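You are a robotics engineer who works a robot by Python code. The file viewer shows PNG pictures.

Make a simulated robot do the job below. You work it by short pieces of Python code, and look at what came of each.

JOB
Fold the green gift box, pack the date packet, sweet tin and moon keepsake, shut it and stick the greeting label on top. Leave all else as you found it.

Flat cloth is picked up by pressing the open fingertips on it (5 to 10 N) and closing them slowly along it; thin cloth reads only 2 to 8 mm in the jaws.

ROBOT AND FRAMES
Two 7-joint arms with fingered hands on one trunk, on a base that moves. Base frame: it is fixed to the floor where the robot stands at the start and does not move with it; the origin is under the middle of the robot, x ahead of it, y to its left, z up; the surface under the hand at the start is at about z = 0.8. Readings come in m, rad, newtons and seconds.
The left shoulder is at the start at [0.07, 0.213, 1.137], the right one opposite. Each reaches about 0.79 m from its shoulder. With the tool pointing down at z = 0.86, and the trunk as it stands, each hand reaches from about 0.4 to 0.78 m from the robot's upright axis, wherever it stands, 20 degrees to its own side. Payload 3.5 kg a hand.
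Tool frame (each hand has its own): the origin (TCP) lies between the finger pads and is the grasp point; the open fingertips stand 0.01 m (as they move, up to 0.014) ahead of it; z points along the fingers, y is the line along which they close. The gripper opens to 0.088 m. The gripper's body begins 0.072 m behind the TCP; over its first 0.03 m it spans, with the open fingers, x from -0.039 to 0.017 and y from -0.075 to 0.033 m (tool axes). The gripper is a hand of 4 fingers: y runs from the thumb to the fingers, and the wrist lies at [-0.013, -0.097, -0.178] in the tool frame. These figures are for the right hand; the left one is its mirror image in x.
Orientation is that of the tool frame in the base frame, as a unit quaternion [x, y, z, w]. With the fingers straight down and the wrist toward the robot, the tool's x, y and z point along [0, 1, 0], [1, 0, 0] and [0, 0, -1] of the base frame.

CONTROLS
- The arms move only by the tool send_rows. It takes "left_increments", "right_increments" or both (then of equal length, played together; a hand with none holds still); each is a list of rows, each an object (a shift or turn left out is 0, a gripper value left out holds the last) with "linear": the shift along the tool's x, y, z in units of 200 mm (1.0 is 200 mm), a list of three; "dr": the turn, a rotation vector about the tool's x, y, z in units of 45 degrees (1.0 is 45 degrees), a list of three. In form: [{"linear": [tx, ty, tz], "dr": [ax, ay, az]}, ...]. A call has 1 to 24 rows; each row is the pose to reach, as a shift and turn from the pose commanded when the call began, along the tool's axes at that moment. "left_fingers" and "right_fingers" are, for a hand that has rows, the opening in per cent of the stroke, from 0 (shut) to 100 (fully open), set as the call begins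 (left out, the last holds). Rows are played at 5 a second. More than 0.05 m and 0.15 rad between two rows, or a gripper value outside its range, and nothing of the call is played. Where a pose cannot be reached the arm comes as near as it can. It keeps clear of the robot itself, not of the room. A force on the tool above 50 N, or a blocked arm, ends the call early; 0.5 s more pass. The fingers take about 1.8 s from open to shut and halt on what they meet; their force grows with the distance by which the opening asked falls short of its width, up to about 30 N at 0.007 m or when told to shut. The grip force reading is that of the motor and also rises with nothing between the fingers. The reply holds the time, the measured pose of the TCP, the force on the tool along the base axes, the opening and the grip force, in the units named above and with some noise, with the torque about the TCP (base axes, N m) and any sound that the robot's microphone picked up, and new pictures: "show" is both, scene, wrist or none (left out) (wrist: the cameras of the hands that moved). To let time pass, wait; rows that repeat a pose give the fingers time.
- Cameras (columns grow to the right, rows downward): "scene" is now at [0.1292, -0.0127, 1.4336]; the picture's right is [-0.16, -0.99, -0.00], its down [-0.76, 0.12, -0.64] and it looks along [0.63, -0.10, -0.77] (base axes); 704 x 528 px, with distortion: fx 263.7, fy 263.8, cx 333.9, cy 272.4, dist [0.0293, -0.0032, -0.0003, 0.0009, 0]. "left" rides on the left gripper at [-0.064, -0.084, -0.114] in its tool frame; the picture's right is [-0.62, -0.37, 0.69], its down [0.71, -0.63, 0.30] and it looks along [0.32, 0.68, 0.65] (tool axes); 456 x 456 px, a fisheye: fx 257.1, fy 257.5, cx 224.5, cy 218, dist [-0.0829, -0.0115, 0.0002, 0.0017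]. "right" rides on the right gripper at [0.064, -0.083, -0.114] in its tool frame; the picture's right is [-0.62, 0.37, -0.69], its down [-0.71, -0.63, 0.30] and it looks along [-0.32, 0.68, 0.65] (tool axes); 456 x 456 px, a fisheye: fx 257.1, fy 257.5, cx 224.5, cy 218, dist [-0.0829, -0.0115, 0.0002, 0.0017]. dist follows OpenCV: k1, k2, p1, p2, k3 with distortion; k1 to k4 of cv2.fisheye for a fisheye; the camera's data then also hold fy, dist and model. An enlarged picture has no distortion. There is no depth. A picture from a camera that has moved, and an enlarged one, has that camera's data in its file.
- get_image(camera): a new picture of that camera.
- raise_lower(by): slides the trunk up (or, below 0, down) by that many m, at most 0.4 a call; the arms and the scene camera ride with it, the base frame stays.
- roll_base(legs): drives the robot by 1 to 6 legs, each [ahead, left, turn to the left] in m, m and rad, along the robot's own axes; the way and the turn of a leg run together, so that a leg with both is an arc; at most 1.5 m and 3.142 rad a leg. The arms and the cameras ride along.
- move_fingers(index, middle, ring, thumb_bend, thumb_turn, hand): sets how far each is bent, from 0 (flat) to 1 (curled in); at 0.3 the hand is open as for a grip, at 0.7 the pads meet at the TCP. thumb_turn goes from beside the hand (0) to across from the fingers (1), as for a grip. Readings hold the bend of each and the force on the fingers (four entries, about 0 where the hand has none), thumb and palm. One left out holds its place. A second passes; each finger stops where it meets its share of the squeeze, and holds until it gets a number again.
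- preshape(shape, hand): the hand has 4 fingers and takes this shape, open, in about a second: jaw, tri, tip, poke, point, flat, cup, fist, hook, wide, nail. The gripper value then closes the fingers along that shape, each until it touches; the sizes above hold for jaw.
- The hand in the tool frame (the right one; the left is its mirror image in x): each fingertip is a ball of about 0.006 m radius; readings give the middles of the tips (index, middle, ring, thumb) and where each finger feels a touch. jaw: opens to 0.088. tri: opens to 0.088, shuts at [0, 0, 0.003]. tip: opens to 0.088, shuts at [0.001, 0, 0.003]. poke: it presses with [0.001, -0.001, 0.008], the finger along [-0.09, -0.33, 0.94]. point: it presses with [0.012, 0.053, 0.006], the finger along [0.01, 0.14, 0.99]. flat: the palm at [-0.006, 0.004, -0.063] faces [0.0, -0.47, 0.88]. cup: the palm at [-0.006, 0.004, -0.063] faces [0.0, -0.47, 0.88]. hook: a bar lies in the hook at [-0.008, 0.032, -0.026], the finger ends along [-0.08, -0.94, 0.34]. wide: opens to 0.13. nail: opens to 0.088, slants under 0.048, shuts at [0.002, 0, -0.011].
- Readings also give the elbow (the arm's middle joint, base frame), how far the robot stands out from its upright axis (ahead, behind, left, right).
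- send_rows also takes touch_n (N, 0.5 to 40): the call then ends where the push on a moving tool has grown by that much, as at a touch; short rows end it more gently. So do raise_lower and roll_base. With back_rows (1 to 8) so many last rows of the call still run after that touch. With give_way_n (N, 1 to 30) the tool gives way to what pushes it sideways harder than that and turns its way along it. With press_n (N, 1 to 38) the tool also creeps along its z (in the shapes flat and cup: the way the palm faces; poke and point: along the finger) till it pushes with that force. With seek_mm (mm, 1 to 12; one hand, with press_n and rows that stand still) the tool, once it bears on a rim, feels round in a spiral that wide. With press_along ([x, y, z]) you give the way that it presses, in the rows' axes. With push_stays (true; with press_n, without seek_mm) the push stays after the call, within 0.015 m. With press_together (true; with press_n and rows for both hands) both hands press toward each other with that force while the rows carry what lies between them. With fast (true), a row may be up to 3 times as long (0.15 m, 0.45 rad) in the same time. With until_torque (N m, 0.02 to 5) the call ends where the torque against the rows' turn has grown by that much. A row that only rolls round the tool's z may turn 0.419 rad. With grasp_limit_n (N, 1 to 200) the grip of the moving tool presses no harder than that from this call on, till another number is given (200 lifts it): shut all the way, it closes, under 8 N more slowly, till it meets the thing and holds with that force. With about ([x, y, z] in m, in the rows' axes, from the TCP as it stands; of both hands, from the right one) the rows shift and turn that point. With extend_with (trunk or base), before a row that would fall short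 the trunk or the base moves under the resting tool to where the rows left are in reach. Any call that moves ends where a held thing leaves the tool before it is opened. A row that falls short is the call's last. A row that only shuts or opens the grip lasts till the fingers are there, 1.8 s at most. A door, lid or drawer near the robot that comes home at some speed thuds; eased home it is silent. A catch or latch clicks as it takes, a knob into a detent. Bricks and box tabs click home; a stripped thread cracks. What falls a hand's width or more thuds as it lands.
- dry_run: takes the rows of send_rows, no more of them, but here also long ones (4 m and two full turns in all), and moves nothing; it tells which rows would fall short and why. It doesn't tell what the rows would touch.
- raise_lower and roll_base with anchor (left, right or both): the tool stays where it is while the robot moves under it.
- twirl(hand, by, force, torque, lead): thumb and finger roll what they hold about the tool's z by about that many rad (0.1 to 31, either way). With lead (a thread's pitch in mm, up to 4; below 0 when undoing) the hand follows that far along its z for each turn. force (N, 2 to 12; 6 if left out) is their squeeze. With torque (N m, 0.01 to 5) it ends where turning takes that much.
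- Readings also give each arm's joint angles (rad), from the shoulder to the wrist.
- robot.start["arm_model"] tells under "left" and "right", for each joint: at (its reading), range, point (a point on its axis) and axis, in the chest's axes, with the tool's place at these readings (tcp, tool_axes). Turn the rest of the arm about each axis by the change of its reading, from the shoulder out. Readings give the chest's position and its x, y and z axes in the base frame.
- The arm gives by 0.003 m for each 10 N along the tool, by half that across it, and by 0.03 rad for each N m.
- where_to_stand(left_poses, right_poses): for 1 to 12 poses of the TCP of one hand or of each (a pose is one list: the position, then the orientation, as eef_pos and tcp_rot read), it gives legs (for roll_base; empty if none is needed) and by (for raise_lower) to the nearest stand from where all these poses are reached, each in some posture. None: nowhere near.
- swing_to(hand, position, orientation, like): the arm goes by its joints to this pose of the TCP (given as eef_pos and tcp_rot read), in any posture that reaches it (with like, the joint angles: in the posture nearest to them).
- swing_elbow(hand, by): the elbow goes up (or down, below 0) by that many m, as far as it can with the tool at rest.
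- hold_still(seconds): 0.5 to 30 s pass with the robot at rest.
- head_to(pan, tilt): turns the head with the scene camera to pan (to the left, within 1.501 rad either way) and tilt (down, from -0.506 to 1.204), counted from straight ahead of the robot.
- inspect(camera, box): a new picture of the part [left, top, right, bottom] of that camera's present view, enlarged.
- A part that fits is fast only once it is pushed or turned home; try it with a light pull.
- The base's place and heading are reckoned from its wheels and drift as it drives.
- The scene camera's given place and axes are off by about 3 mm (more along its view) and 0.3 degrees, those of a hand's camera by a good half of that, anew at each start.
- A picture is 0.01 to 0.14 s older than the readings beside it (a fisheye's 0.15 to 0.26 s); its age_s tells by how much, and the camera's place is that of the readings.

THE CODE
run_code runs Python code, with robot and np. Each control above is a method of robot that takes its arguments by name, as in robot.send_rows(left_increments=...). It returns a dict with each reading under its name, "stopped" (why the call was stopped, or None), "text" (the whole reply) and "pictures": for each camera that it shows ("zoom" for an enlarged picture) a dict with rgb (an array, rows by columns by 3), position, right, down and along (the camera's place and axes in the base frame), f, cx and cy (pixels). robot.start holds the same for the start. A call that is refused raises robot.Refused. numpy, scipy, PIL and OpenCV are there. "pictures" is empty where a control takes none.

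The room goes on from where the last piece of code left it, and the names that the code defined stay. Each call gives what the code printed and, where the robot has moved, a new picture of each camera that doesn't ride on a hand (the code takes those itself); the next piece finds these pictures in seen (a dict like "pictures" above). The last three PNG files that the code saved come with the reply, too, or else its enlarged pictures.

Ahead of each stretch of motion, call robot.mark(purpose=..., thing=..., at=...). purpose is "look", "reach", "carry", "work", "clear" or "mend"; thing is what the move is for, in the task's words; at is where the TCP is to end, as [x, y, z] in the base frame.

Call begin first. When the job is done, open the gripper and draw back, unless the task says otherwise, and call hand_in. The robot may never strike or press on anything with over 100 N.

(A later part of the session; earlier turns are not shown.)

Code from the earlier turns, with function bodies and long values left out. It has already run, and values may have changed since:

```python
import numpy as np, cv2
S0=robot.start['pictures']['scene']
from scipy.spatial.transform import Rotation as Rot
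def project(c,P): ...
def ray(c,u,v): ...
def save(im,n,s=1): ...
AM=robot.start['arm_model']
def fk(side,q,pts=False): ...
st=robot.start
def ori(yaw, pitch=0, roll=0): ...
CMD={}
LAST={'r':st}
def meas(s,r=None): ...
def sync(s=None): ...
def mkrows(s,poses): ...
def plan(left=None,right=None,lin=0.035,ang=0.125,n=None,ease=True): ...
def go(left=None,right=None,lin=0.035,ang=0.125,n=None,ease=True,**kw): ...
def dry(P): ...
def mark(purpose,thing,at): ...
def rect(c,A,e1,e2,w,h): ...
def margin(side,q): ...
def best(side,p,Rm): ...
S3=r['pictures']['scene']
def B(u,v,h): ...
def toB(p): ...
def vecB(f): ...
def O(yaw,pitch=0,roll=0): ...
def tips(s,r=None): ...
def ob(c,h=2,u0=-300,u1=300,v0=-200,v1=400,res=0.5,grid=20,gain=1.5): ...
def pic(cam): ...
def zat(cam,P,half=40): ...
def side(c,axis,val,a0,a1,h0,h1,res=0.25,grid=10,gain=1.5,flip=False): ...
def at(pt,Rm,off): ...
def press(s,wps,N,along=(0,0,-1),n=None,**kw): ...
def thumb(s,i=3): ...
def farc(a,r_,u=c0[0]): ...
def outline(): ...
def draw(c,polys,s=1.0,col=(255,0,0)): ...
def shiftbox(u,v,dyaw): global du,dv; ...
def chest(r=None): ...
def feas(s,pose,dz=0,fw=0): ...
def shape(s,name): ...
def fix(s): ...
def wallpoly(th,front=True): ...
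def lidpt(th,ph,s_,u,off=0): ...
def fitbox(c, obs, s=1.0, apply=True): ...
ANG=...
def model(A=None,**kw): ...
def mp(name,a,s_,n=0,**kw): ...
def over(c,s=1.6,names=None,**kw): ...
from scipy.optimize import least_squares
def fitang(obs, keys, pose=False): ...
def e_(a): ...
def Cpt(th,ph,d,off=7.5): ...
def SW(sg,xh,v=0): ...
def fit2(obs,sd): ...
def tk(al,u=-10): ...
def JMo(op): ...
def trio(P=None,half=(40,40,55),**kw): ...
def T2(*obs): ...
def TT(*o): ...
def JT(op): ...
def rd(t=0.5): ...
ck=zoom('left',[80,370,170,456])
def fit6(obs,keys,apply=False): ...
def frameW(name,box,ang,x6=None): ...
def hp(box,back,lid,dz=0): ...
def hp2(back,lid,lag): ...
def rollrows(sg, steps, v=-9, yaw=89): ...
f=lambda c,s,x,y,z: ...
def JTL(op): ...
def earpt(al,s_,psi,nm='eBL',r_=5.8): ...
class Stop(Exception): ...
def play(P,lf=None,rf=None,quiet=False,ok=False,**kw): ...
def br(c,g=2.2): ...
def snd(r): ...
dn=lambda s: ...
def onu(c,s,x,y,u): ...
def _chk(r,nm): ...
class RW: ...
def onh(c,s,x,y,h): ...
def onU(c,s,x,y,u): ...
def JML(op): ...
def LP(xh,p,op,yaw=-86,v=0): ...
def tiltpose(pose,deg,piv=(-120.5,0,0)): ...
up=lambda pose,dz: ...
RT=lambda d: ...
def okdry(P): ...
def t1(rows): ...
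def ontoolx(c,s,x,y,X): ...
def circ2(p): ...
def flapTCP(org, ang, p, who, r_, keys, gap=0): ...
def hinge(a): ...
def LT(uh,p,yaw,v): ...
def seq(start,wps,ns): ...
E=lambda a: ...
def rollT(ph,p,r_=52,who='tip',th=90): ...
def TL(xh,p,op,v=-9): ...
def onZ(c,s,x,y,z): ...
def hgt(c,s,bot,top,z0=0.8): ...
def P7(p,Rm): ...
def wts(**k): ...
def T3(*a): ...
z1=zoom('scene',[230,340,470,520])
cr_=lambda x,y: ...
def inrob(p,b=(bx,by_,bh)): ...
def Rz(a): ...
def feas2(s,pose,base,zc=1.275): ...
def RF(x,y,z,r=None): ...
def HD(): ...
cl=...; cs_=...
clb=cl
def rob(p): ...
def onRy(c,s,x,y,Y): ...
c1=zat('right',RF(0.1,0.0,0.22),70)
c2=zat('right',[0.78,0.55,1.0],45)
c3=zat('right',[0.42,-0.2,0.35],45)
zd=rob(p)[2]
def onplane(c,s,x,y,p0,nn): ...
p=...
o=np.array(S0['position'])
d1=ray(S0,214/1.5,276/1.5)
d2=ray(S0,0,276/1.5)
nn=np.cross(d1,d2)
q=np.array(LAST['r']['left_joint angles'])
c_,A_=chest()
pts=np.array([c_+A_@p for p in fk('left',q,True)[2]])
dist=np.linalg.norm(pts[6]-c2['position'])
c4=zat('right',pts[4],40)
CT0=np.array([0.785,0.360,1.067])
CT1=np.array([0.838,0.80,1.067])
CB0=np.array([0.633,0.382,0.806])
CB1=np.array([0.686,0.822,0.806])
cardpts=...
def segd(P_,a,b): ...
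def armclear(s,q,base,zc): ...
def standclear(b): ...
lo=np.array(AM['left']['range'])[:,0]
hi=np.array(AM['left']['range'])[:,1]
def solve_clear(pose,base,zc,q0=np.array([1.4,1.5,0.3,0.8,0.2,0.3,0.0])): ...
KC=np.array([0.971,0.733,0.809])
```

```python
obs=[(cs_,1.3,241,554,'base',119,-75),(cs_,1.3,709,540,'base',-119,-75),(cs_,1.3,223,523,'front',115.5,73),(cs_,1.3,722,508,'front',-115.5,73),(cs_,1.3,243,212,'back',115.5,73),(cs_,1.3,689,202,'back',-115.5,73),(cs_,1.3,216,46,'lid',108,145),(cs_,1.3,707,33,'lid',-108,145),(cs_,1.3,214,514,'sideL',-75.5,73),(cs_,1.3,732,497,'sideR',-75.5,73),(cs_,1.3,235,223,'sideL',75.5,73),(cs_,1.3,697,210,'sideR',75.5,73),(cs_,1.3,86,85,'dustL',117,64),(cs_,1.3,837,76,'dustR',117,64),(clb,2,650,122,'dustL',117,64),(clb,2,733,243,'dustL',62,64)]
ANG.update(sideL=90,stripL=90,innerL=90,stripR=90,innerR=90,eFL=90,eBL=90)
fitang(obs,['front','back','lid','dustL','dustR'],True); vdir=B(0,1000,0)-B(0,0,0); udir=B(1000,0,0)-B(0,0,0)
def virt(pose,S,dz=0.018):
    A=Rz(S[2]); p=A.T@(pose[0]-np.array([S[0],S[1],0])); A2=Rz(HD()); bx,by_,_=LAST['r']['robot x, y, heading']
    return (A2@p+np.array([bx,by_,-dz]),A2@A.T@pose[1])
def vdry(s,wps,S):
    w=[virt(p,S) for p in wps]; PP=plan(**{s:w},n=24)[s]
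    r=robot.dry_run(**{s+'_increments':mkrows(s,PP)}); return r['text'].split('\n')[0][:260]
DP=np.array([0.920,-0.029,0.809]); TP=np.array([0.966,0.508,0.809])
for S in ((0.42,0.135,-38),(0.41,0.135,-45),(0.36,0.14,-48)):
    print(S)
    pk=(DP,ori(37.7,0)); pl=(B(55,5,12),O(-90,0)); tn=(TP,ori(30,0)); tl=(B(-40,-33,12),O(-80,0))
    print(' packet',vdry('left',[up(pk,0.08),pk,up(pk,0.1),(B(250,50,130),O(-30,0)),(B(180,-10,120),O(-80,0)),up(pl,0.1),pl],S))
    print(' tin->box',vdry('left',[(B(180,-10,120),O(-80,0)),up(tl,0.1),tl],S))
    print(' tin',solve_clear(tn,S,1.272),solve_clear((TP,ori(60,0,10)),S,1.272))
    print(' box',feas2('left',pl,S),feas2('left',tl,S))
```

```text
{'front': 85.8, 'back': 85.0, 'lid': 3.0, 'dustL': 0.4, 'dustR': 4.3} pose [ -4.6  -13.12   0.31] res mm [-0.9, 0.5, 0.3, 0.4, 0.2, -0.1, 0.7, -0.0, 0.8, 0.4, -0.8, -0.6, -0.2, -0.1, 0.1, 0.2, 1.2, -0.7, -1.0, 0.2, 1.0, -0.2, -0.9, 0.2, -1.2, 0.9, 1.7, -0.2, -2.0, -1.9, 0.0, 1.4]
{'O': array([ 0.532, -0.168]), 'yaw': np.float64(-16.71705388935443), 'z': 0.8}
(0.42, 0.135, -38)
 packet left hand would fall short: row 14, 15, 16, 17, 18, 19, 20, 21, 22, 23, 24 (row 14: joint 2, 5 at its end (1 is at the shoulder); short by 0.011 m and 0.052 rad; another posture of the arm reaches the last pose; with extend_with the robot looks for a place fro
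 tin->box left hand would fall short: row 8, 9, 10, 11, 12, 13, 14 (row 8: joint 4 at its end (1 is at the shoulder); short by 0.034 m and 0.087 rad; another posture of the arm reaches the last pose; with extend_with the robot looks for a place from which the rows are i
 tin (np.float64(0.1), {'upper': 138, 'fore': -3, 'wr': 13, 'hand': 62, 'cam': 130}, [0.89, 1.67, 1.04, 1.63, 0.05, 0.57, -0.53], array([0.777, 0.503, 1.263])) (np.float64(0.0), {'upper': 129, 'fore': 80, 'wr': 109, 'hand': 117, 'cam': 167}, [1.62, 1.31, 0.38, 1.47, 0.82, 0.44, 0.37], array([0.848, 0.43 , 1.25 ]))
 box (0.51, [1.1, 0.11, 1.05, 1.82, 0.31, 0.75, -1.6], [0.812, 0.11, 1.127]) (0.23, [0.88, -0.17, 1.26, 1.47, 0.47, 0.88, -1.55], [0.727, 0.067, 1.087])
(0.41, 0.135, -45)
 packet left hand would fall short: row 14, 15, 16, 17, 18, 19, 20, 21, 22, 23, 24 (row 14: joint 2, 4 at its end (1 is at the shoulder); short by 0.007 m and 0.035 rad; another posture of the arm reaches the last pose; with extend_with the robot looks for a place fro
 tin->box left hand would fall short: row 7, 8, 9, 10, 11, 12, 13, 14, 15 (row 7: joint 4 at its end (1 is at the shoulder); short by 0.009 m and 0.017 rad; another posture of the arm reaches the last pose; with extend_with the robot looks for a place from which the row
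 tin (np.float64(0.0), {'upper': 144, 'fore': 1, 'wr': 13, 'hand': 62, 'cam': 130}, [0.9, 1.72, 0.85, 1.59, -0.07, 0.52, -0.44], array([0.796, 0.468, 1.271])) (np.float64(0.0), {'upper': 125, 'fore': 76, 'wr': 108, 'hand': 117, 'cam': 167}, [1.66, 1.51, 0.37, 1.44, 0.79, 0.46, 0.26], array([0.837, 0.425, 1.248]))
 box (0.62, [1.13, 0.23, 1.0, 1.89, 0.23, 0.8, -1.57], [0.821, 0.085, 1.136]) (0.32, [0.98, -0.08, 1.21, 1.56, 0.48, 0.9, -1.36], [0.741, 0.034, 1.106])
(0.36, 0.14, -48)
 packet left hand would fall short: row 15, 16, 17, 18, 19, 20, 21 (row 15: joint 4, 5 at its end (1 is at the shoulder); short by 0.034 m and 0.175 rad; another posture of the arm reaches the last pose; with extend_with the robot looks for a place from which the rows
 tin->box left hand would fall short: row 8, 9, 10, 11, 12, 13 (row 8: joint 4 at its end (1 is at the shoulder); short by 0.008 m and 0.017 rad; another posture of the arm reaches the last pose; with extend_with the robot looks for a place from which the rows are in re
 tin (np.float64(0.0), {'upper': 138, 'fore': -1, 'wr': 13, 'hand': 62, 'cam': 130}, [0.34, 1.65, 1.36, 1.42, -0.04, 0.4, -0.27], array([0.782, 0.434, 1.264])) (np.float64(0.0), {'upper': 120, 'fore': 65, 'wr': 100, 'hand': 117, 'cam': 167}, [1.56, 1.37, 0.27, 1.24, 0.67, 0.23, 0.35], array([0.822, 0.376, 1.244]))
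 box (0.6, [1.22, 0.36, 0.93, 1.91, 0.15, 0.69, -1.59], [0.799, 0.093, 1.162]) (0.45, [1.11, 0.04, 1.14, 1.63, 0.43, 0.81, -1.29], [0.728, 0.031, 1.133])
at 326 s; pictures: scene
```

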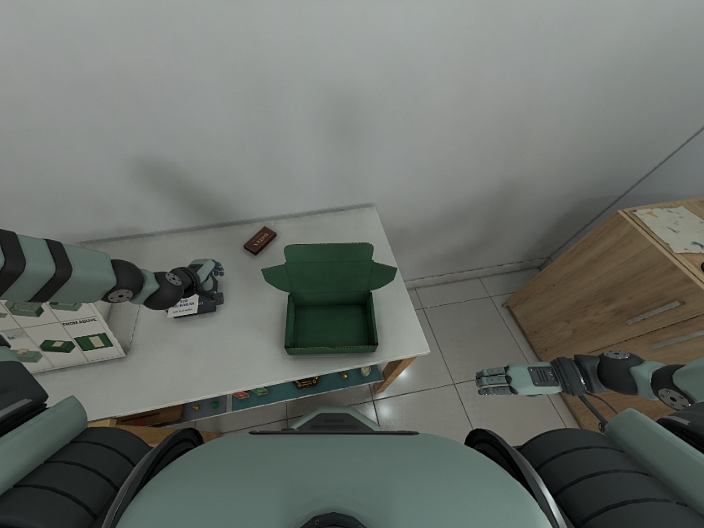

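```python
def natural(pose,S,zc=1.272):
    f_=feas2('left',pose,S,zc)
    if f_ is None: return None
    cl_=armclear('left',np.array(f_[1]),S,zc)[0]; return f_[0],round(min(cl_.values())*1000),f_[2]
for S in ((0.30,0.10,-35),(0.32,0.06,-30),(0.34,0.08,-38),(0.35,0.12,-45),(0.33,0.02,-25)):
    print(S,np.round(standclear(S),3))
    print('  tin',[natural((TP,ori(y,0,r)),S) for y,r in ((60,10),(75,12),(90,0))])
    pk=(DP,ori(37.7,0)); pl=(B(55,5,12),O(-90,0)); tl=(B(-40,-33,12),O(-70,0,10))
    print('  packet',vdry('left',[up(pk,0.06),pk,up(pk,0.07),(B(255,110,100),O(-20,0)),(B(200,10,100),O(-70,0)),(B(55,5,100),O(-90,0)),pl],S)[:170])
    print('  tin->box',vdry('left',[(B(255,110,100),O(-20,0)),(B(200,10,100),O(-60,0,10)),up(tl,0.088),tl],S)[:170])
```

```text
(0.3, 0.1, -35) [0.166 0.165 0.09 ]
  tin [(0.67, 11, [0.751, 0.311, 1.187]), (0.28, -13, [0.732, 0.311, 1.139]), (0.43, 1, [0.742, 0.303, 1.154])]
  packet every row is in reach
  tin->box every row is in reach
(0.32, 0.06, -30) [0.148 0.211 0.12 ]
  tin [(0.64, 15, [0.753, 0.302, 1.184]), (0.17, -18, [0.726, 0.309, 1.129]), (0.4, 3, [0.743, 0.292, 1.151])]
  packet every row is in reach
  tin->box left hand would fall short: row 12, 13 (row 12: joint 4, 5 at its end (1 is at the shoulder); short by 0.008 m and 0.052 rad; another posture of the arm reaches the last 
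(0.34, 0.08, -38) [0.119 0.175 0.095]
  tin [(0.94, 45, [0.793, 0.322, 1.22]), (0.71, 46, [0.797, 0.288, 1.188]), (0.79, 48, [0.797, 0.3, 1.2])]
  packet left hand would fall short: row 17, 18, 19, 20, 21, 22, 23, 24 (row 17: joint 4 at its end (1 is at the shoulder); short by 0.02 m and 0.157 rad; another posture of the a
  tin->box left hand would fall short: row 9, 10, 11, 12, 13, 14 (row 9: joint 4 at its end (1 is at the shoulder); short by 0.015 m and 0.087 rad; another posture of the arm reache
(0.35, 0.12, -45) [0.104 0.125 0.054]
  tin [(0.91, 61, [0.818, 0.343, 1.239]), (0.86, 70, [0.826, 0.31, 1.215]), (1.06, 69, [0.833, 0.292, 1.224])]
  packet left hand would fall short: row 16, 17, 18, 19, 20, 21, 22, 23, 24 (row 16: joint 2, 4, 5 at its end (1 is at the shoulder); short by 0.016 m and 0.105 rad; another postu
  tin->box left hand would fall short: row 8, 9, 10, 11, 12, 13, 14, 15, 16, 17, 18 (row 8: joint 2, 4, 5 at its end (1 is at the shoulder); short by 0.019 m and 0.122 rad; another 
(0.33, 0.02, -25) [0.14  0.259 0.156]
  tin [(0.43, 1, [0.735, 0.288, 1.158]), None, None]
  packet every row is in reach
  tin->box left hand would fall short: row 11, 12, 13, 14, 15, 16 (row 11: joint 4 at its end (1 is at the shoulder); short by 0.016 m and 0.105 rad; another posture of the arm reac
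at 326 s; pictures: scene
```

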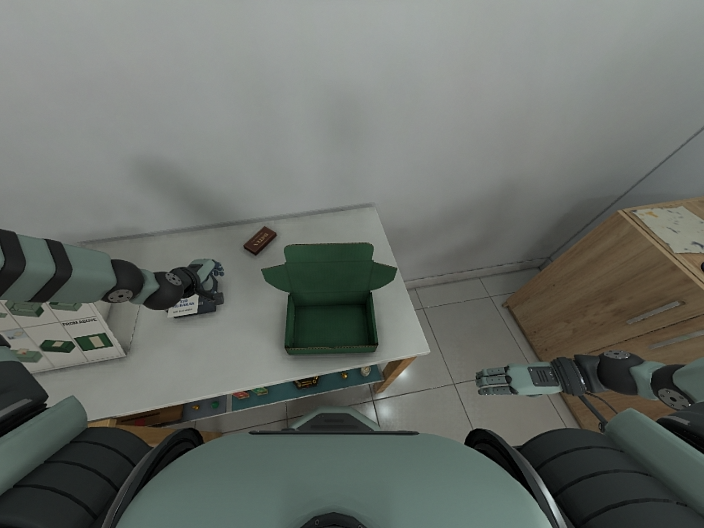

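```python
for S in ((0.32,0.12,-38),(0.33,0.125,-42),(0.35,0.12,-45),(0.32,0.14,-40)):
    print(S,np.round(standclear(S),3))
    print('  tin',[natural((TP,ori(y,0,r)),S) for y,r in ((60,10),(70,5))])
    pk=(DP,ori(37.7,0)); pl=(B(55,5,12),O(-90,0)); tl=(B(-40,-33,12),O(-70,0,8))
    print('  packet',vdry('left',[up(pk,0.06),pk,up(pk,0.06),(B(275,210,95),O(-20,5)),(B(240,70,100),O(-75,20)),(B(160,10,105),O(-90,20)),(B(60,5,98),O(-90,5)),pl],S)[:170])
    print('  tin->box',vdry('left',[(B(275,210,95),O(-20,5)),(B(240,70,100),O(-75,20)),(B(130,0,105),O(-85,15)),up(tl,0.075),tl],S)[:170])
    print('  box',feas2('left',pl,S),feas2('left',tl,S))
```

```text
(0.32, 0.12, -38) [0.144 0.138 0.064]
  tin [(0.94, 37, [0.787, 0.317, 1.217]), (0.94, 37, [0.789, 0.307, 1.215])]
  packet every row is in reach
  tin->box every row is in reach
  box (0.69, [1.27, 0.31, 0.93, 1.83, 0.18, 0.51, -1.66], [0.759, 0.133, 1.173]) (0.34, [1.04, -0.06, 1.19, 1.58, 0.55, 0.99, -1.31], [0.672, 0.059, 1.118])
(0.33, 0.125, -42) [0.129 0.126 0.056]
  tin [(0.91, 48, [0.799, 0.337, 1.228]), (0.9, 48, [0.8, 0.334, 1.226])]
  packet every row is in reach
  tin->box every row is in reach
  box (0.64, [1.25, 0.35, 0.92, 1.87, 0.16, 0.57, -1.64], [0.773, 0.119, 1.171]) (0.36, [1.04, -0.04, 1.19, 1.6, 0.59, 1.03, -1.23], [0.682, 0.043, 1.119])
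(0.35, 0.12, -45) [0.104 0.125 0.054]
  tin [(0.91, 61, [0.818, 0.343, 1.239]), (0.87, 61, [0.816, 0.346, 1.237])]
  packet every row is in reach
  tin->box every row is in reach
  box (0.58, [1.22, 0.38, 0.91, 1.93, 0.13, 0.67, -1.65], [0.794, 0.1, 1.163]) (0.37, [1.02, -0.03, 1.2, 1.63, 0.64, 1.1, -1.15], [0.696, 0.024, 1.113])
(0.32, 0.14, -40) [0.144 0.115 0.045]
  tin [(0.92, 40, [0.791, 0.337, 1.223]), (0.91, 42, [0.791, 0.335, 1.222])]
  packet every row is in reach
  tin->box every row is in reach
  box (0.69, [1.27, 0.29, 0.94, 1.79, 0.2, 0.5, -1.62], [0.757, 0.133, 1.174]) (0.32, [1.05, -0.08, 1.2, 1.51, 0.56, 0.96, -1.29], [0.667, 0.062, 1.121])
at 326 s; pictures: scene
```

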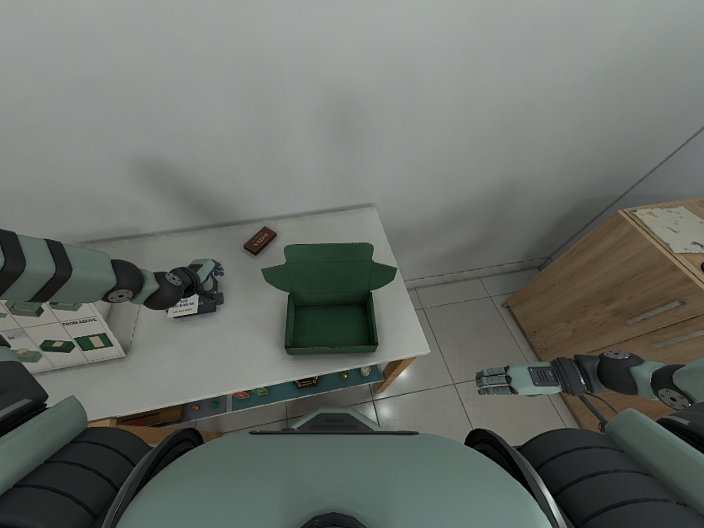

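```python
def leg(S):
    x,y,h=LAST['r']['robot x, y, heading']; t=np.radians(S[2])-h; d=Rz(-np.degrees(h))[:2,:2]@(np.array(S[:2])-[x,y])
    M=np.eye(2) if abs(t)<1e-6 else np.array([[np.sin(t),-(1-np.cos(t))],[1-np.cos(t),np.sin(t)]])/t
    a,l=np.linalg.solve(M,d); return [round(float(a),4),round(float(l),4),round(float(t),4)]
def info(r):
    LAST['r']=r; print({k:r[k] for k in r if k not in st and k!='pictures'},r['t'],r['stopped'],r['robot x, y, heading'],r['chest position'],r['trunk travel left (down, up)'],r['left_eef_pos'],r['right_eef_pos']); return r
S1=(0.335,0.125,-42); print(leg(S1))
mark('reach','date packet',[0.888,0.037,0.968])
info(robot.raise_lower(by=0.018))
r=info(robot.roll_base(legs=[leg(S1)])); sync(); print(r['text'][-400:])
cl=pic('left'); save(cl,'b.png',2)
```

```text
[0.0771, 0.2479, -0.408]
{} 327.3 None [0.1446, -0.0489, -0.325] [0.1491, -0.0492, 1.274] [-0.838, 0.002] [0.6863, 0.0914, 0.9652] [0.2472, -0.4341, 0.9507]
{} 329.6 None [0.3359, 0.1252, -0.726] [0.3371, 0.125, 1.2738] [-0.838, 0.002] [0.8862, 0.0448, 0.9643] [0.276, -0.2671, 0.9501]
_joint angles: [2.407, 1.011, -0.759, 1.967, -0.569, -0.899, -2.464]
right_elbow: [0.1549, -0.3454, 1.368]
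trunk travel left (down, up): [-0.838, 0.002]
robot x, y, heading: [0.3359, 0.1252, -0.726]
stands out: [0.523, 0.265, 0.485, 0.556]
chest position: [0.3371, 0.125, 1.2738]
chest axes: [[0.7477, -0.664, -0.0027], [0.664, 0.7477, -0.0006], [0.0024, -0.0013, 1.0]]
head pan, tilt: [0.002, 1.002]
at 330 s; pictures: scene, b.png
```

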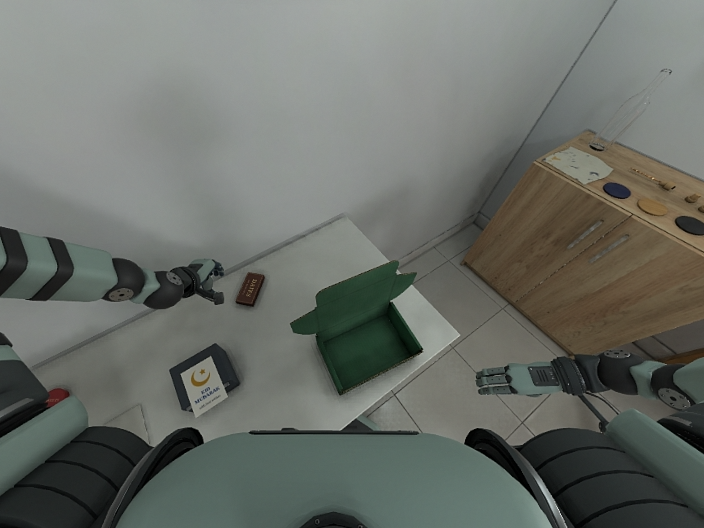

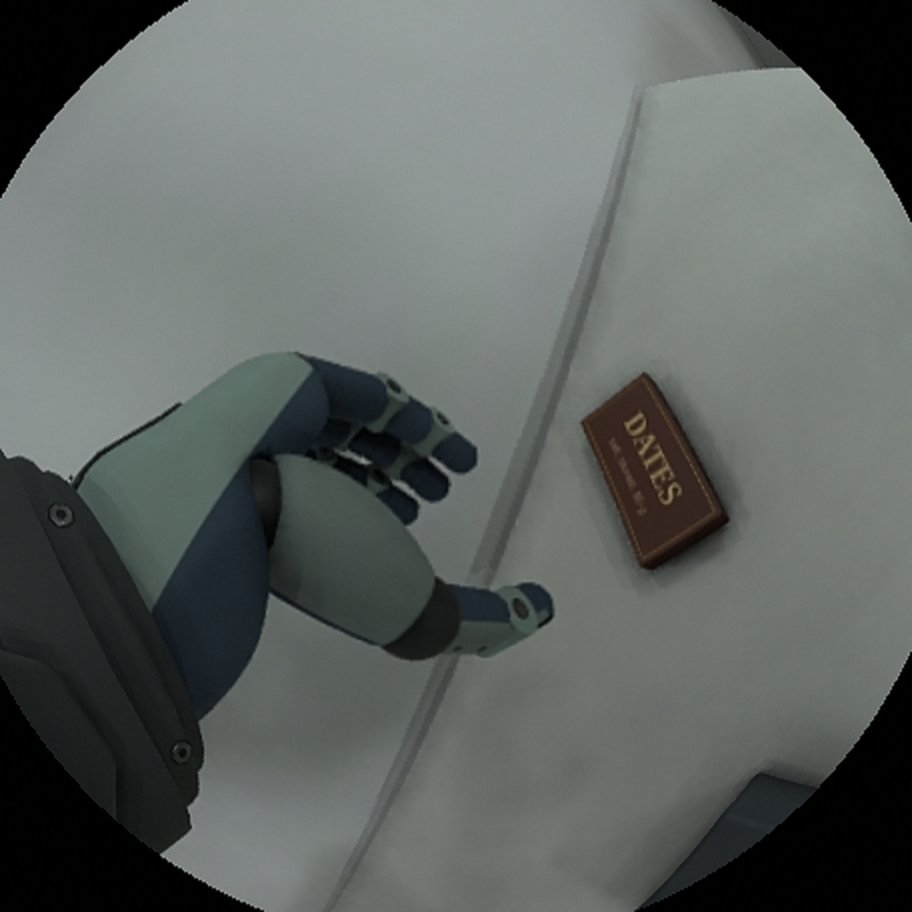

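```python
cd=zat('scene',DP,26); cs_=zat('scene',B(0,20,80),80); cL=zat('scene',[0.74,0.2,0.87],45)
save(cd,'a.png',1.3); save(cs_,'b.png',1.3); save(cL,'c.png',1.3)
pts=[onZ(cl,2,*p,0.8165) for p in ((646,373),(581,422),(641,566),(724,513))]; print(np.round(pts,4),np.mean(pts,0))
```

```text
[[ 0.928 -0.087  0.817]
 [ 0.972 -0.054  0.817]
 [ 0.906  0.032  0.817]
 [ 0.861 -0.001  0.817]] [ 0.917 -0.028  0.817]
at 330 s; pictures: a.png, b.png, c.png
```

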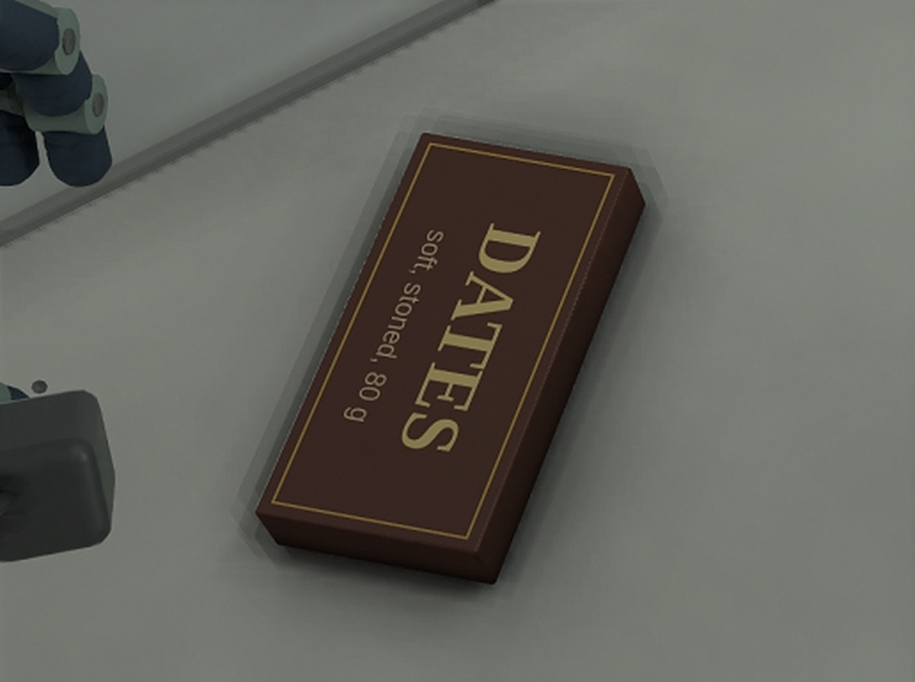

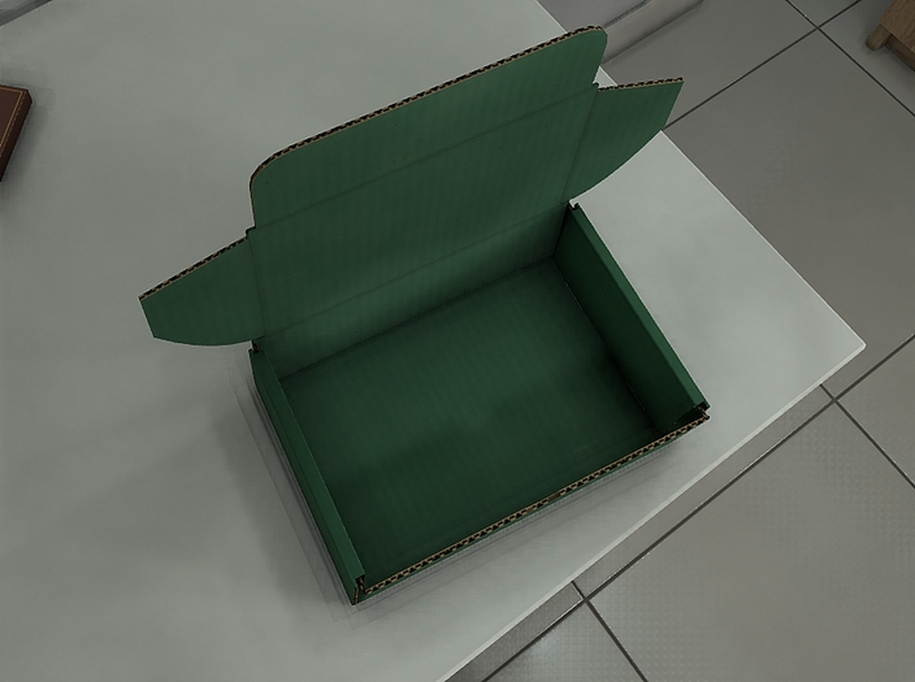

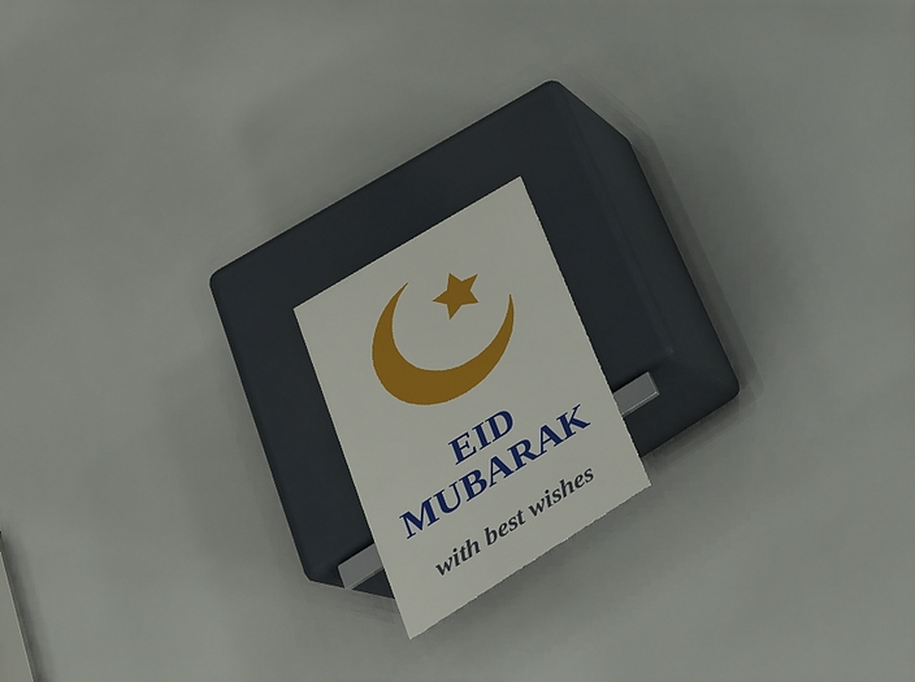

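```python
pts2=np.array([onZ(cd,1.3,*p,0.8165) for p in ((629,167),(423,132),(256,513),(479,552))]); print(pts2.round(4),pts2.mean(0))
print([T3((cd,1.3,*a),(cl,2,*b)) for a,b in (((629,167),(646,373)),((423,132),(581,422)),((256,513),(641,566)),((479,552),(724,513)))])
obs=[(cs_,1.3,358,596,'front',115.5,73),(cs_,1.3,707,416,'front',-115.5,73),(cs_,1.3,252,341,'back',115.5,73),(cs_,1.3,574,200,'back',-115.5,73),(cs_,1.3,246,232,'lid',108,145),(cs_,1.3,597,84,'lid',-108,145),(cs_,1.3,249,351,'sideL',75.5,73),(cs_,1.3,578,204,'sideR',75.5,73),(cs_,1.3,709,404,'sideR',-75.5,73),(cs_,1.3,139,298,'dustL',117,64),(cs_,1.3,682,79,'dustR',117,64),(cs_,1.3,353,604,'base',119,-75),(cs_,1.3,279,381,'base',111,73),(cs_,1.3,554,255,'base',-111,73)]
fitang(obs,['front','back','lid'],True); vdir=B(0,1000,0)-B(0,0,0); udir=B(1000,0,0)-B(0,0,0)
LAB1=np.array([onZ(cL,1.3,*p,0.873) for p in ((521,177),(294,308),(411,639),(651,484))]); print(LAB1.round(4))
print('table corner',onZ(cs_,1.3,864,343,0.8))
```

```text
[[ 0.93  -0.087  0.817]
 [ 0.974 -0.054  0.817]
 [ 0.907  0.033  0.817]
 [ 0.863 -0.001  0.817]] [ 0.918 -0.027  0.817]
[(array([ 0.929, -0.087,  0.816]), [0.0009, 0.0009]), (array([ 0.973, -0.054,  0.817]), [0.0006, 0.0006]), (array([0.9  , 0.033, 0.828]), [0.0001, 0.0001]), (array([ 0.86 , -0.001,  0.821]), [0.0004, 0.0004])]
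{'front': 86.2, 'back': 86.5, 'lid': 0.8} pose [-0.65 -1.24  0.06] res mm [4.0, -2.8, 0.9, 0.6, 1.1, -0.1, -2.6, 0.9, 0.3, -1.7, 0.9, -0.9, 1.3, -1.5, -0.1, 0.0, 0.0, 2.6, 0.4, 1.3, 2.4, -1.2, -0.3, 0.4, -6.7, 1.5, -1.9, 0.6]
{'O': array([ 0.531, -0.168]), 'yaw': np.float64(-16.65830410305164), 'z': 0.8}
[[0.774 0.159 0.873]
 [0.784 0.235 0.873]
 [0.67  0.249 0.873]
 [0.661 0.174 0.873]]
table corner [ 0.381 -0.41   0.8  ]
at 330 s; pictures: none, as the robot has not moved
```

```python
Rg=ori(37.0,0); DP=np.array([0.9178,-0.0274,0.8108]); pk=at(DP,Rg,(0.004,0,0))
P=plan(left=[(pk[0]+np.array([-0.003,0.008,0.06]),ori(32,1)),up(pk,0.025),pk])
if okdry(P):
    mark('reach','date packet',pk[0])
    r=play(P,lf=60); print(tips('left'))
    cl=pic('left'); save(cl,'b.png',2); cd=zat('scene',DP,30); save(cd,'a.png',1.3)
```

```text
every row is in reach
left fingertips at the last pose, as now bent (base frame): [[0.946, -0.019, 0.808], [0.937, -0.007, 0.808], [0.93, 0.004, 0.811], [0.897, -0.049, 0.809]]
t 333.4 stopped: None
  left p [ 0.92  -0.033  0.811] err mm [-0.1 -2.3  0.6] deg 0.4 F [0.6, -0.5, -0.3] open 0.0753 ff [0.0, 0.0, 0.0, 0.0, 0.1, 0.0] q [1.41, 0.03, 0.53, 0.89, 1.1, -0.03, 0.87]
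  * left joints allow a turn about the tool's z of [2.618, -0.175]
[[274.6 365.    8.7]
 [282.8 353.3   8.6]
 [290.9 342.2  12.1]
 [204.4 307.2   9.1]]
at 333 s; pictures: scene, b.png, a.png
```

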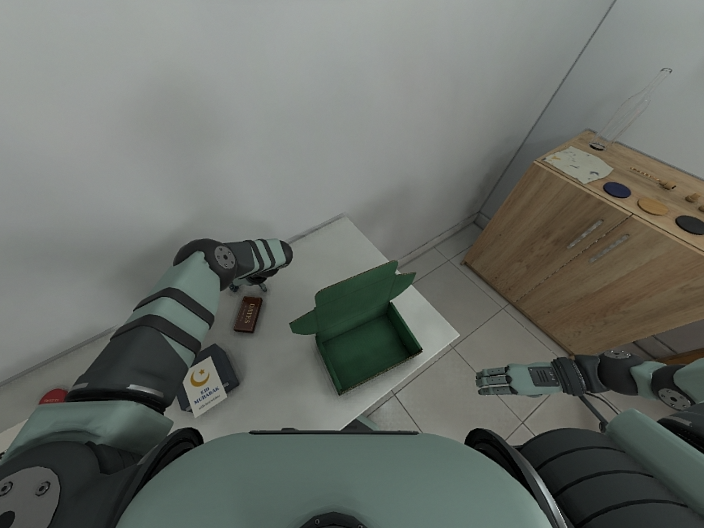

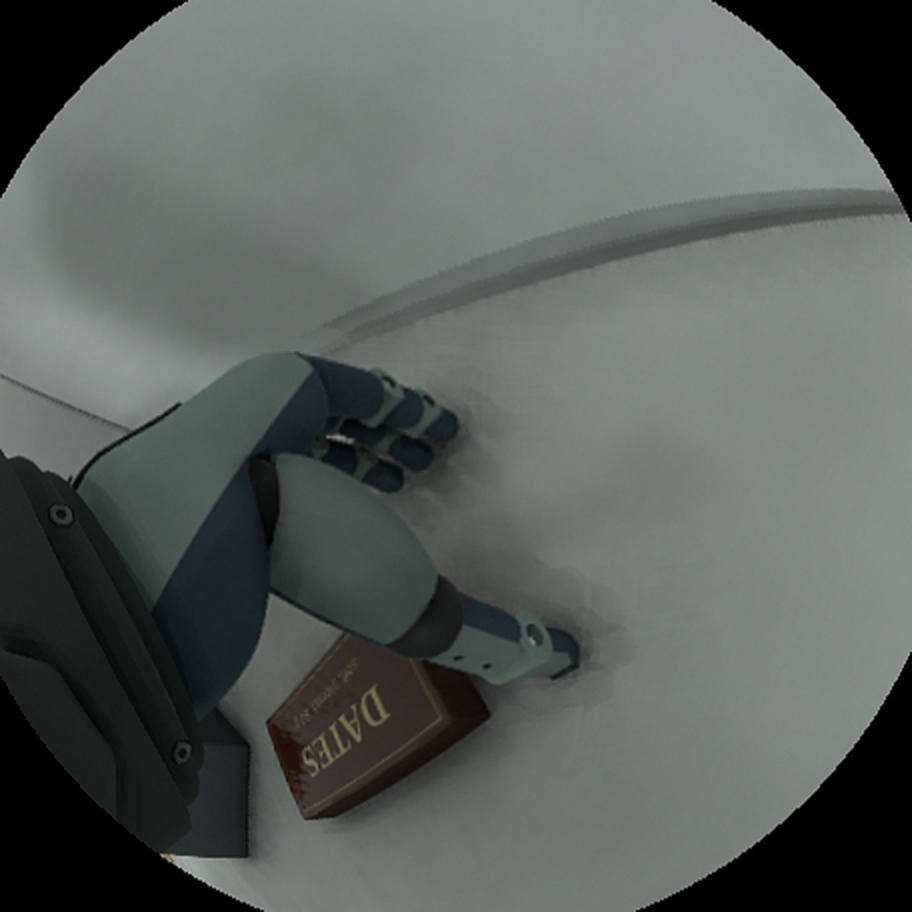

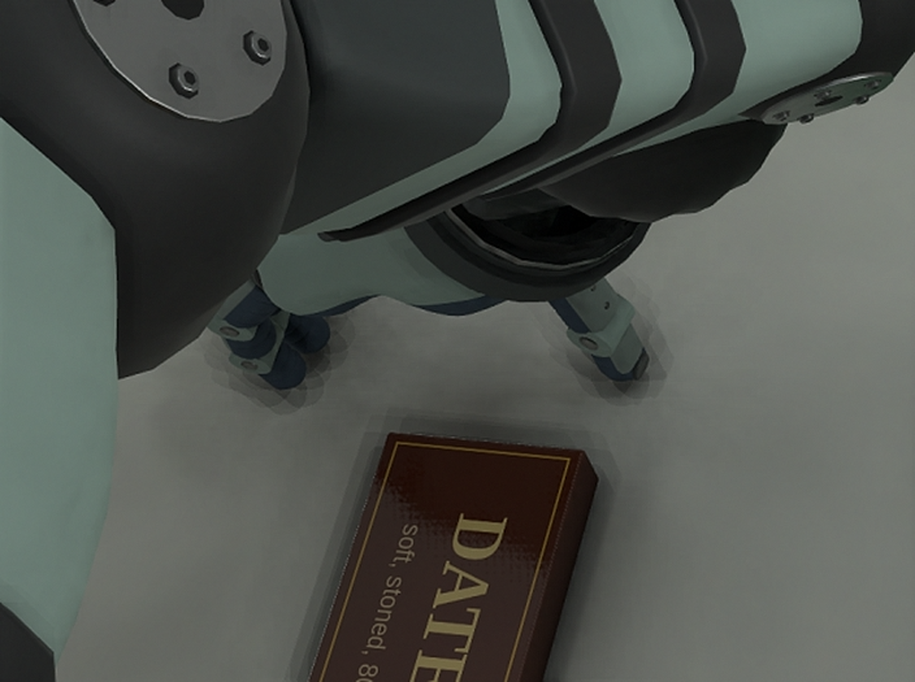

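```python
cd=zat('scene',[0.865,0.04,0.81],30); save(cd,'a.png',1.3)
full=pic('scene'); save(full,'b.png',1.5)
print(r['text'][-300:])
```

```text
.175]
trunk travel left (down, up): [-0.838, 0.002]
robot x, y, heading: [0.3359, 0.1252, -0.726]
stands out: [0.608, 0.265, 0.335, 0.558]
chest position: [0.3358, 0.1235, 1.2747]
chest axes: [[0.7476, -0.6641, -0.0029], [0.6641, 0.7476, 0.0014], [0.0012, -0.003, 1.0]]
head pan, tilt: [0.002, 1.002]
at 333 s; pictures: a.png, b.png
```

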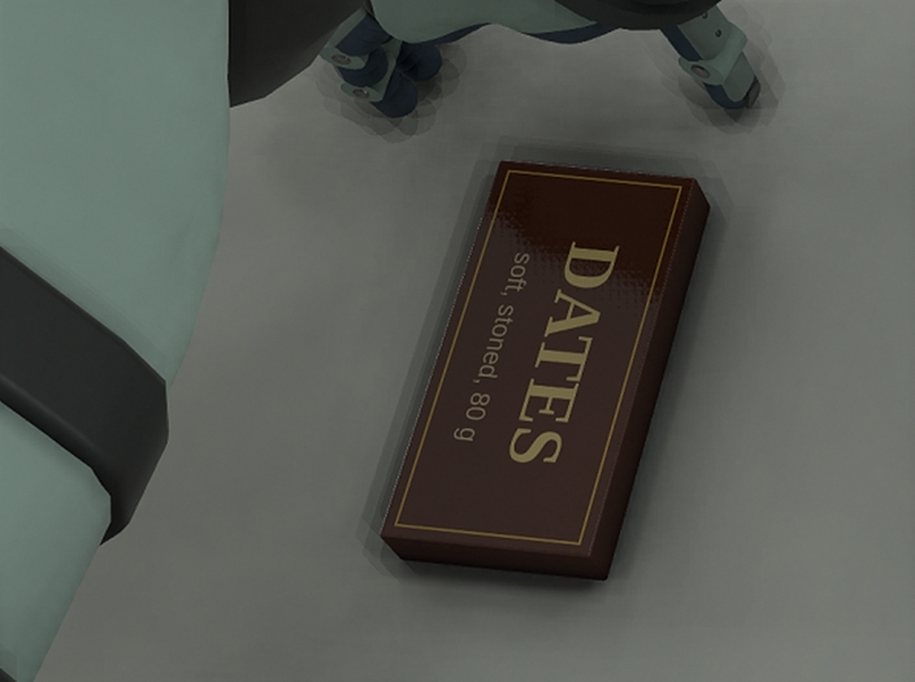

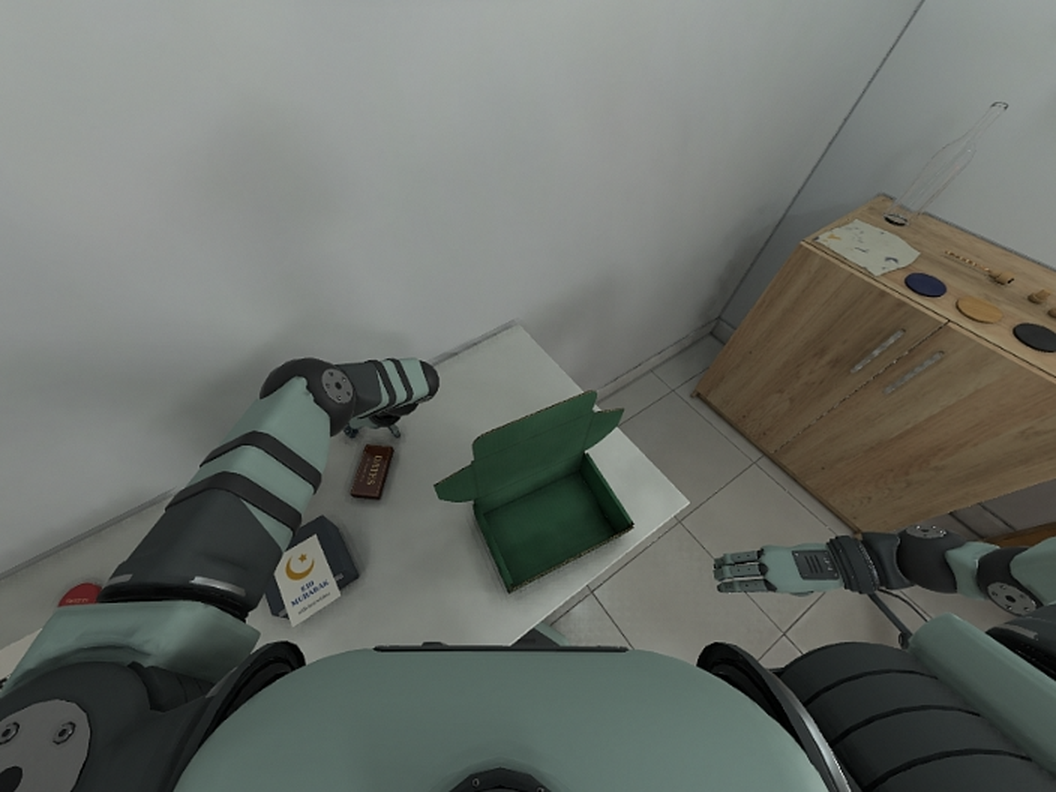

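```python
def rect(pts):
    pts=np.array(pts); c=pts.mean(0); a=(pts[1]-pts[0]+pts[2]-pts[3])/2; b=(pts[3]-pts[0]+pts[2]-pts[1])/2
    return c,np.linalg.norm(a),np.degrees(np.arctan2(a[1],a[0])),np.linalg.norm(b),np.degrees(np.arctan2(b[1],b[0]))
R_=rect([onZ(cd,1.3,*p,0.8165) for p in ((695,179),(500,160),(381,535),(592,557))]); print(R_)
c_=R_[0]+np.array([-0.001,0,0]); Rg=ori(R_[4]-90,0); DP=np.array([c_[0],c_[1],0.8103]); pk=at(DP,Rg,(0.004,0,0))
c0=CMD['left']; mid=lambda a:(c0[0]+(pk[0]-c0[0])*a+np.array([0,0,0.022]),Rg)
P=plan(left=[mid(0.1),mid(0.85),pk],lin=0.025)
if okdry(P):
    mark('mend','date packet',pk[0])
    r=play(P); print(tips('left'))
    cl=pic('left'); save(cl,'b.png',2)
```

```text
(array([0.846, 0.023, 0.817]), np.float64(0.05573529085837468), np.float64(42.346504330115515), np.float64(0.10939303111269433), np.float64(132.84963064871255))
every row is in reach
left fingertips at the last pose, as now bent (base frame): [[0.884, 0.046, 0.808], [0.874, 0.057, 0.808], [0.865, 0.066, 0.811], [0.814, -0.012, 0.809]]
t 335.2 stopped: None
  left p [0.848 0.018 0.811] err mm [ 0.7 -1.8  0.7] deg 0.3 F [-0.1, 0.4, -0.7] open 0.0753 ff [0.1, 0.0, 0.0, 0.0, 0.0, 0.0] q [1.47, 0.16, 0.66, 1.36, 1.24, 0.17, 1.22]
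  * left joints allow a turn about the tool's z of [5.236, -0.873]
[[306.2 278.    8.2]
 [313.2 265.5   8. ]
 [320.1 253.7  11.6]
 [230.5 227.6   8.8]]
at 335 s; pictures: scene, b.png
```

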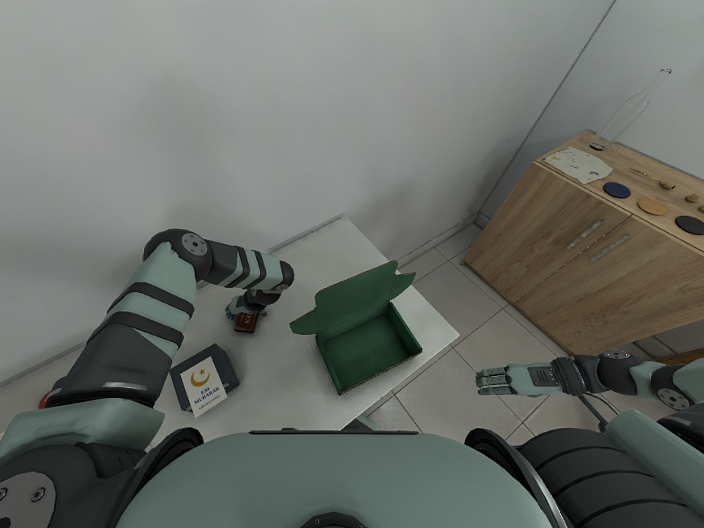

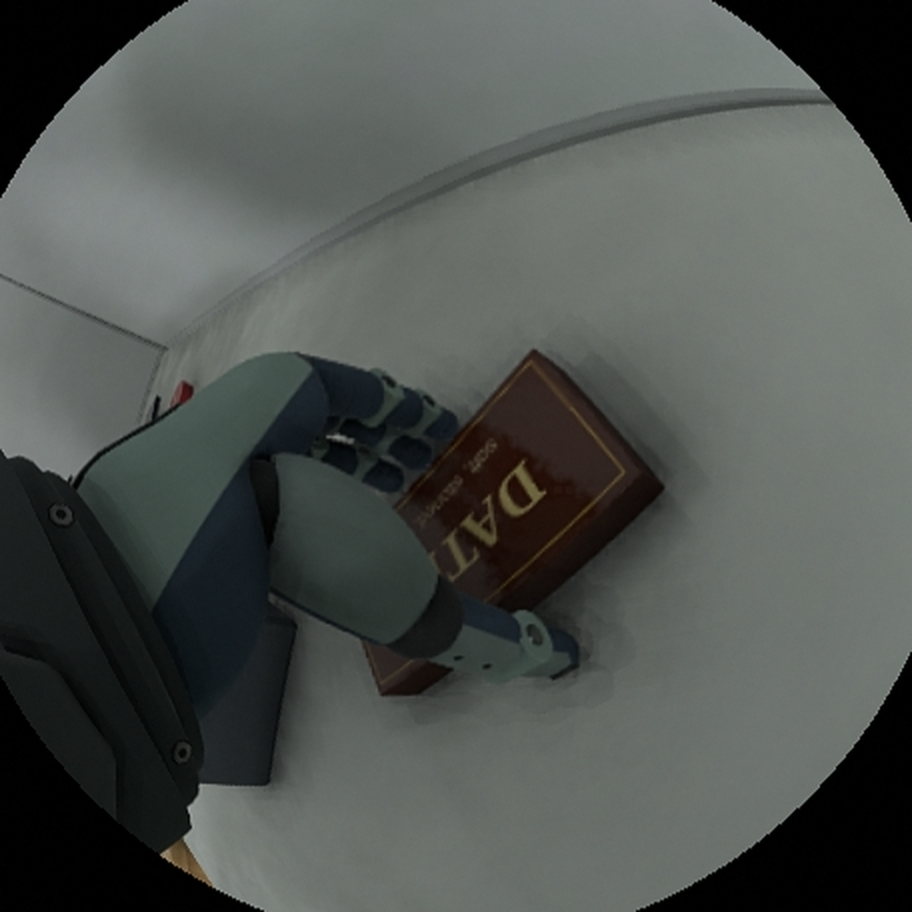

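```python
c0=CMD['left']
mark('reach','date packet',c0[0])
r=play({'left':[c0]},lf=0,grasp_limit_n=12); print(tips('left'))
pl=(B(55,1,13.6),O(-90,0))
wps=[up(c0,0.05),(B(270,170,98),O(0,6)),(B(252,60,105),O(-65,20)),(B(212,-6,108),O(-88,23)),(B(135,-6,110),O(-90,18)),(B(62,-1,100),O(-90,4)),(B(55,1,75),O(-90,0))]
P=plan(left=wps); print(len(P['left']))
if 0.045<r['left_opening']<0.06 and okdry(P):
    mark('carry','date packet',pl[0])
    r=play(P); print(tips('left'),r['left_elbow'])
    cl=pic('left'); save(cl,'b.png',2); cs_=zat('scene',B(0,20,60),70); save(cs_,'a.png',1.3)
```

```text
t 336.9 stopped: None
  left p [0.848 0.018 0.811] err mm [ 0.7 -2.   1. ] deg 0.3 F [-0.1, -0.3, 1.7] open 0.0512 ff [6.6, 3.0, 1.4, 0.0, 11.2, 0.0] q [1.48, 0.16, 0.66, 1.36, 1.24, 0.17, 1.22]
  * left_mean force [0.05, -0.06, 0.05]
  * left_touch [[-0.0054, 0.0289, 0.0029], [0.0085, 0.0286, 0.0036], [0.0226, 0.0278, 0.0001], [-0.0019, -0.0275, 0.003]]
  * right_mean force [0.05, 0.05, 0.06]
  * left joints allow a turn about the tool's z of [5.236, -0.873]
[[294.2 271.9   8.4]
 [301.6 259.3   8.4]
 [309.4 245.8  10.6]
 [241.9 236.1   8.5]]
29
left hand would fall short: row 11, 12, 13, 14, 15, 16, 17, 18, 19, 20, 21, 22, 23 (row 11: joint 2, 5 at its end (1 is at the shoulder); short by 0.004 m and 0.035 rad; another posture of the arm reaches the last pose; with extend_with the robot looks for a place from which the rows are in reach)
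left fingertips at the last pose, as now bent (base frame): [[0.534, -0.146, 0.873], [0.547, -0.15, 0.873], [0.561, -0.156, 0.876], [0.555, -0.087, 0.872]]
at 337 s; pictures: scene
```

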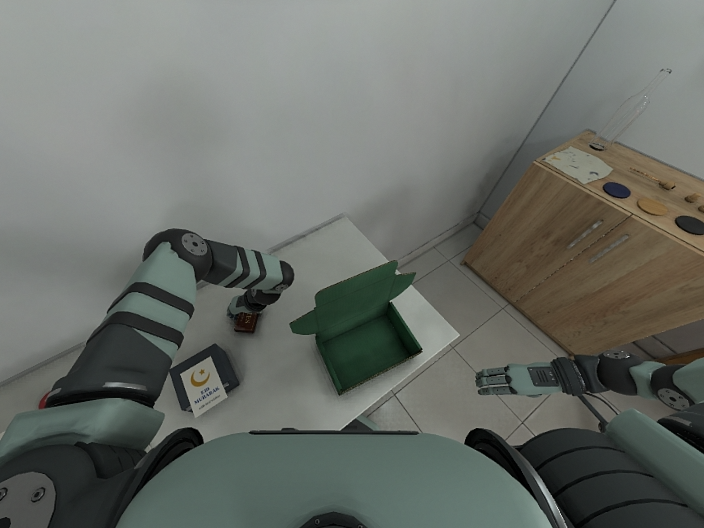

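```python
def tdry(s,wps,n=24):
    PP=plan(**{s:wps},n=n)[s]; r=robot.dry_run(**{s+'_increments':mkrows(s,PP)}); t=r['text'].split('\n')[0]; return t[:60]+' ... '+t[t.find('('):][:110] if '(' in t else t
tail=[(B(212,-6,108),O(-88,23)),(B(135,-6,110),O(-90,18)),(B(62,-1,100),O(-90,4)),(B(55,1,75),O(-90,0)),pl]
V={'a':[up(c0,0.04),(B(262,235,85),O(-10,3)),(B(255,170,100),O(-65,12)),(B(250,60,105),O(-85,22))],
   'b':[up(c0,0.04),(B(262,240,85),O(-40,3)),(B(255,170,100),O(-85,15)),(B(250,60,105),O(-88,24))],
   'c':[up(c0,0.04),(B(262,240,85),O(-40,3)),(B(255,170,100),O(-85,20)),(B(250,60,108),O(-90,30))]}
for k,w in V.items(): print(k,tdry('left',w+tail))
```

```text
a every row is in reach
b every row is in reach
c every row is in reach
at 337 s; pictures: scene
```

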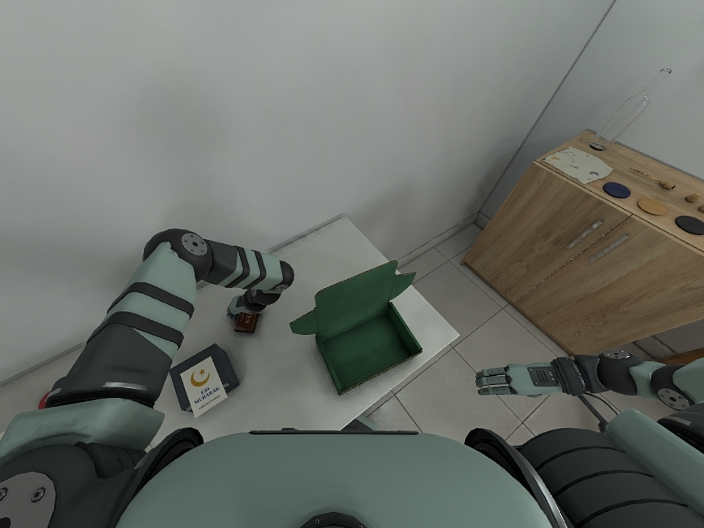

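```python
P=plan(left=V['a']+tail[:-1]+[up(pl,0.012)],ang=0.135); print(len(P['left']))
if okdry(P):
    mark('carry','date packet',pl[0])
    r=play(P); print(tips('left'),r['left_elbow'])
    cl=pic('left'); save(cl,'b.png',2); cs_=zat('scene',B(0,20,60),70); save(cs_,'a.png',1.3)
```

```text
31
every row is in reach
left fingertips at the last pose, as now bent (base frame): [[0.534, -0.146, 0.823], [0.547, -0.15, 0.823], [0.561, -0.156, 0.826], [0.555, -0.087, 0.823]]
t 344.2 stopped: None
  left p [ 0.546 -0.116  0.827] err mm [-1.6 -0.3  1.4] deg 0.3 F [-0.2, 0.1, -1.4] open 0.0492 ff [7.3, 2.7, 1.7, 0.0, 11.6, 0.1] q [1.65, -0.15, 0.36, 1.94, -0.24, 0.63, -1.13]
  * left_touch [[-0.0044, 0.028, 0.0029], [0.0089, 0.0285, 0.0031], [0.0235, 0.0287, -0.0004], [-0.0009, -0.0276, 0.0017]]
  * left joints allow a turn about the tool's z of [1.92, -0.698]
[[23.6 -5.4 23.9]
 [22.   8.3 23.6]
 [22.3 22.5 27.7]
 [86.  -0.9 24.3]] [0.7071, 0.0067, 1.2677]
at 344 s; pictures: scene, b.png, a.png
```

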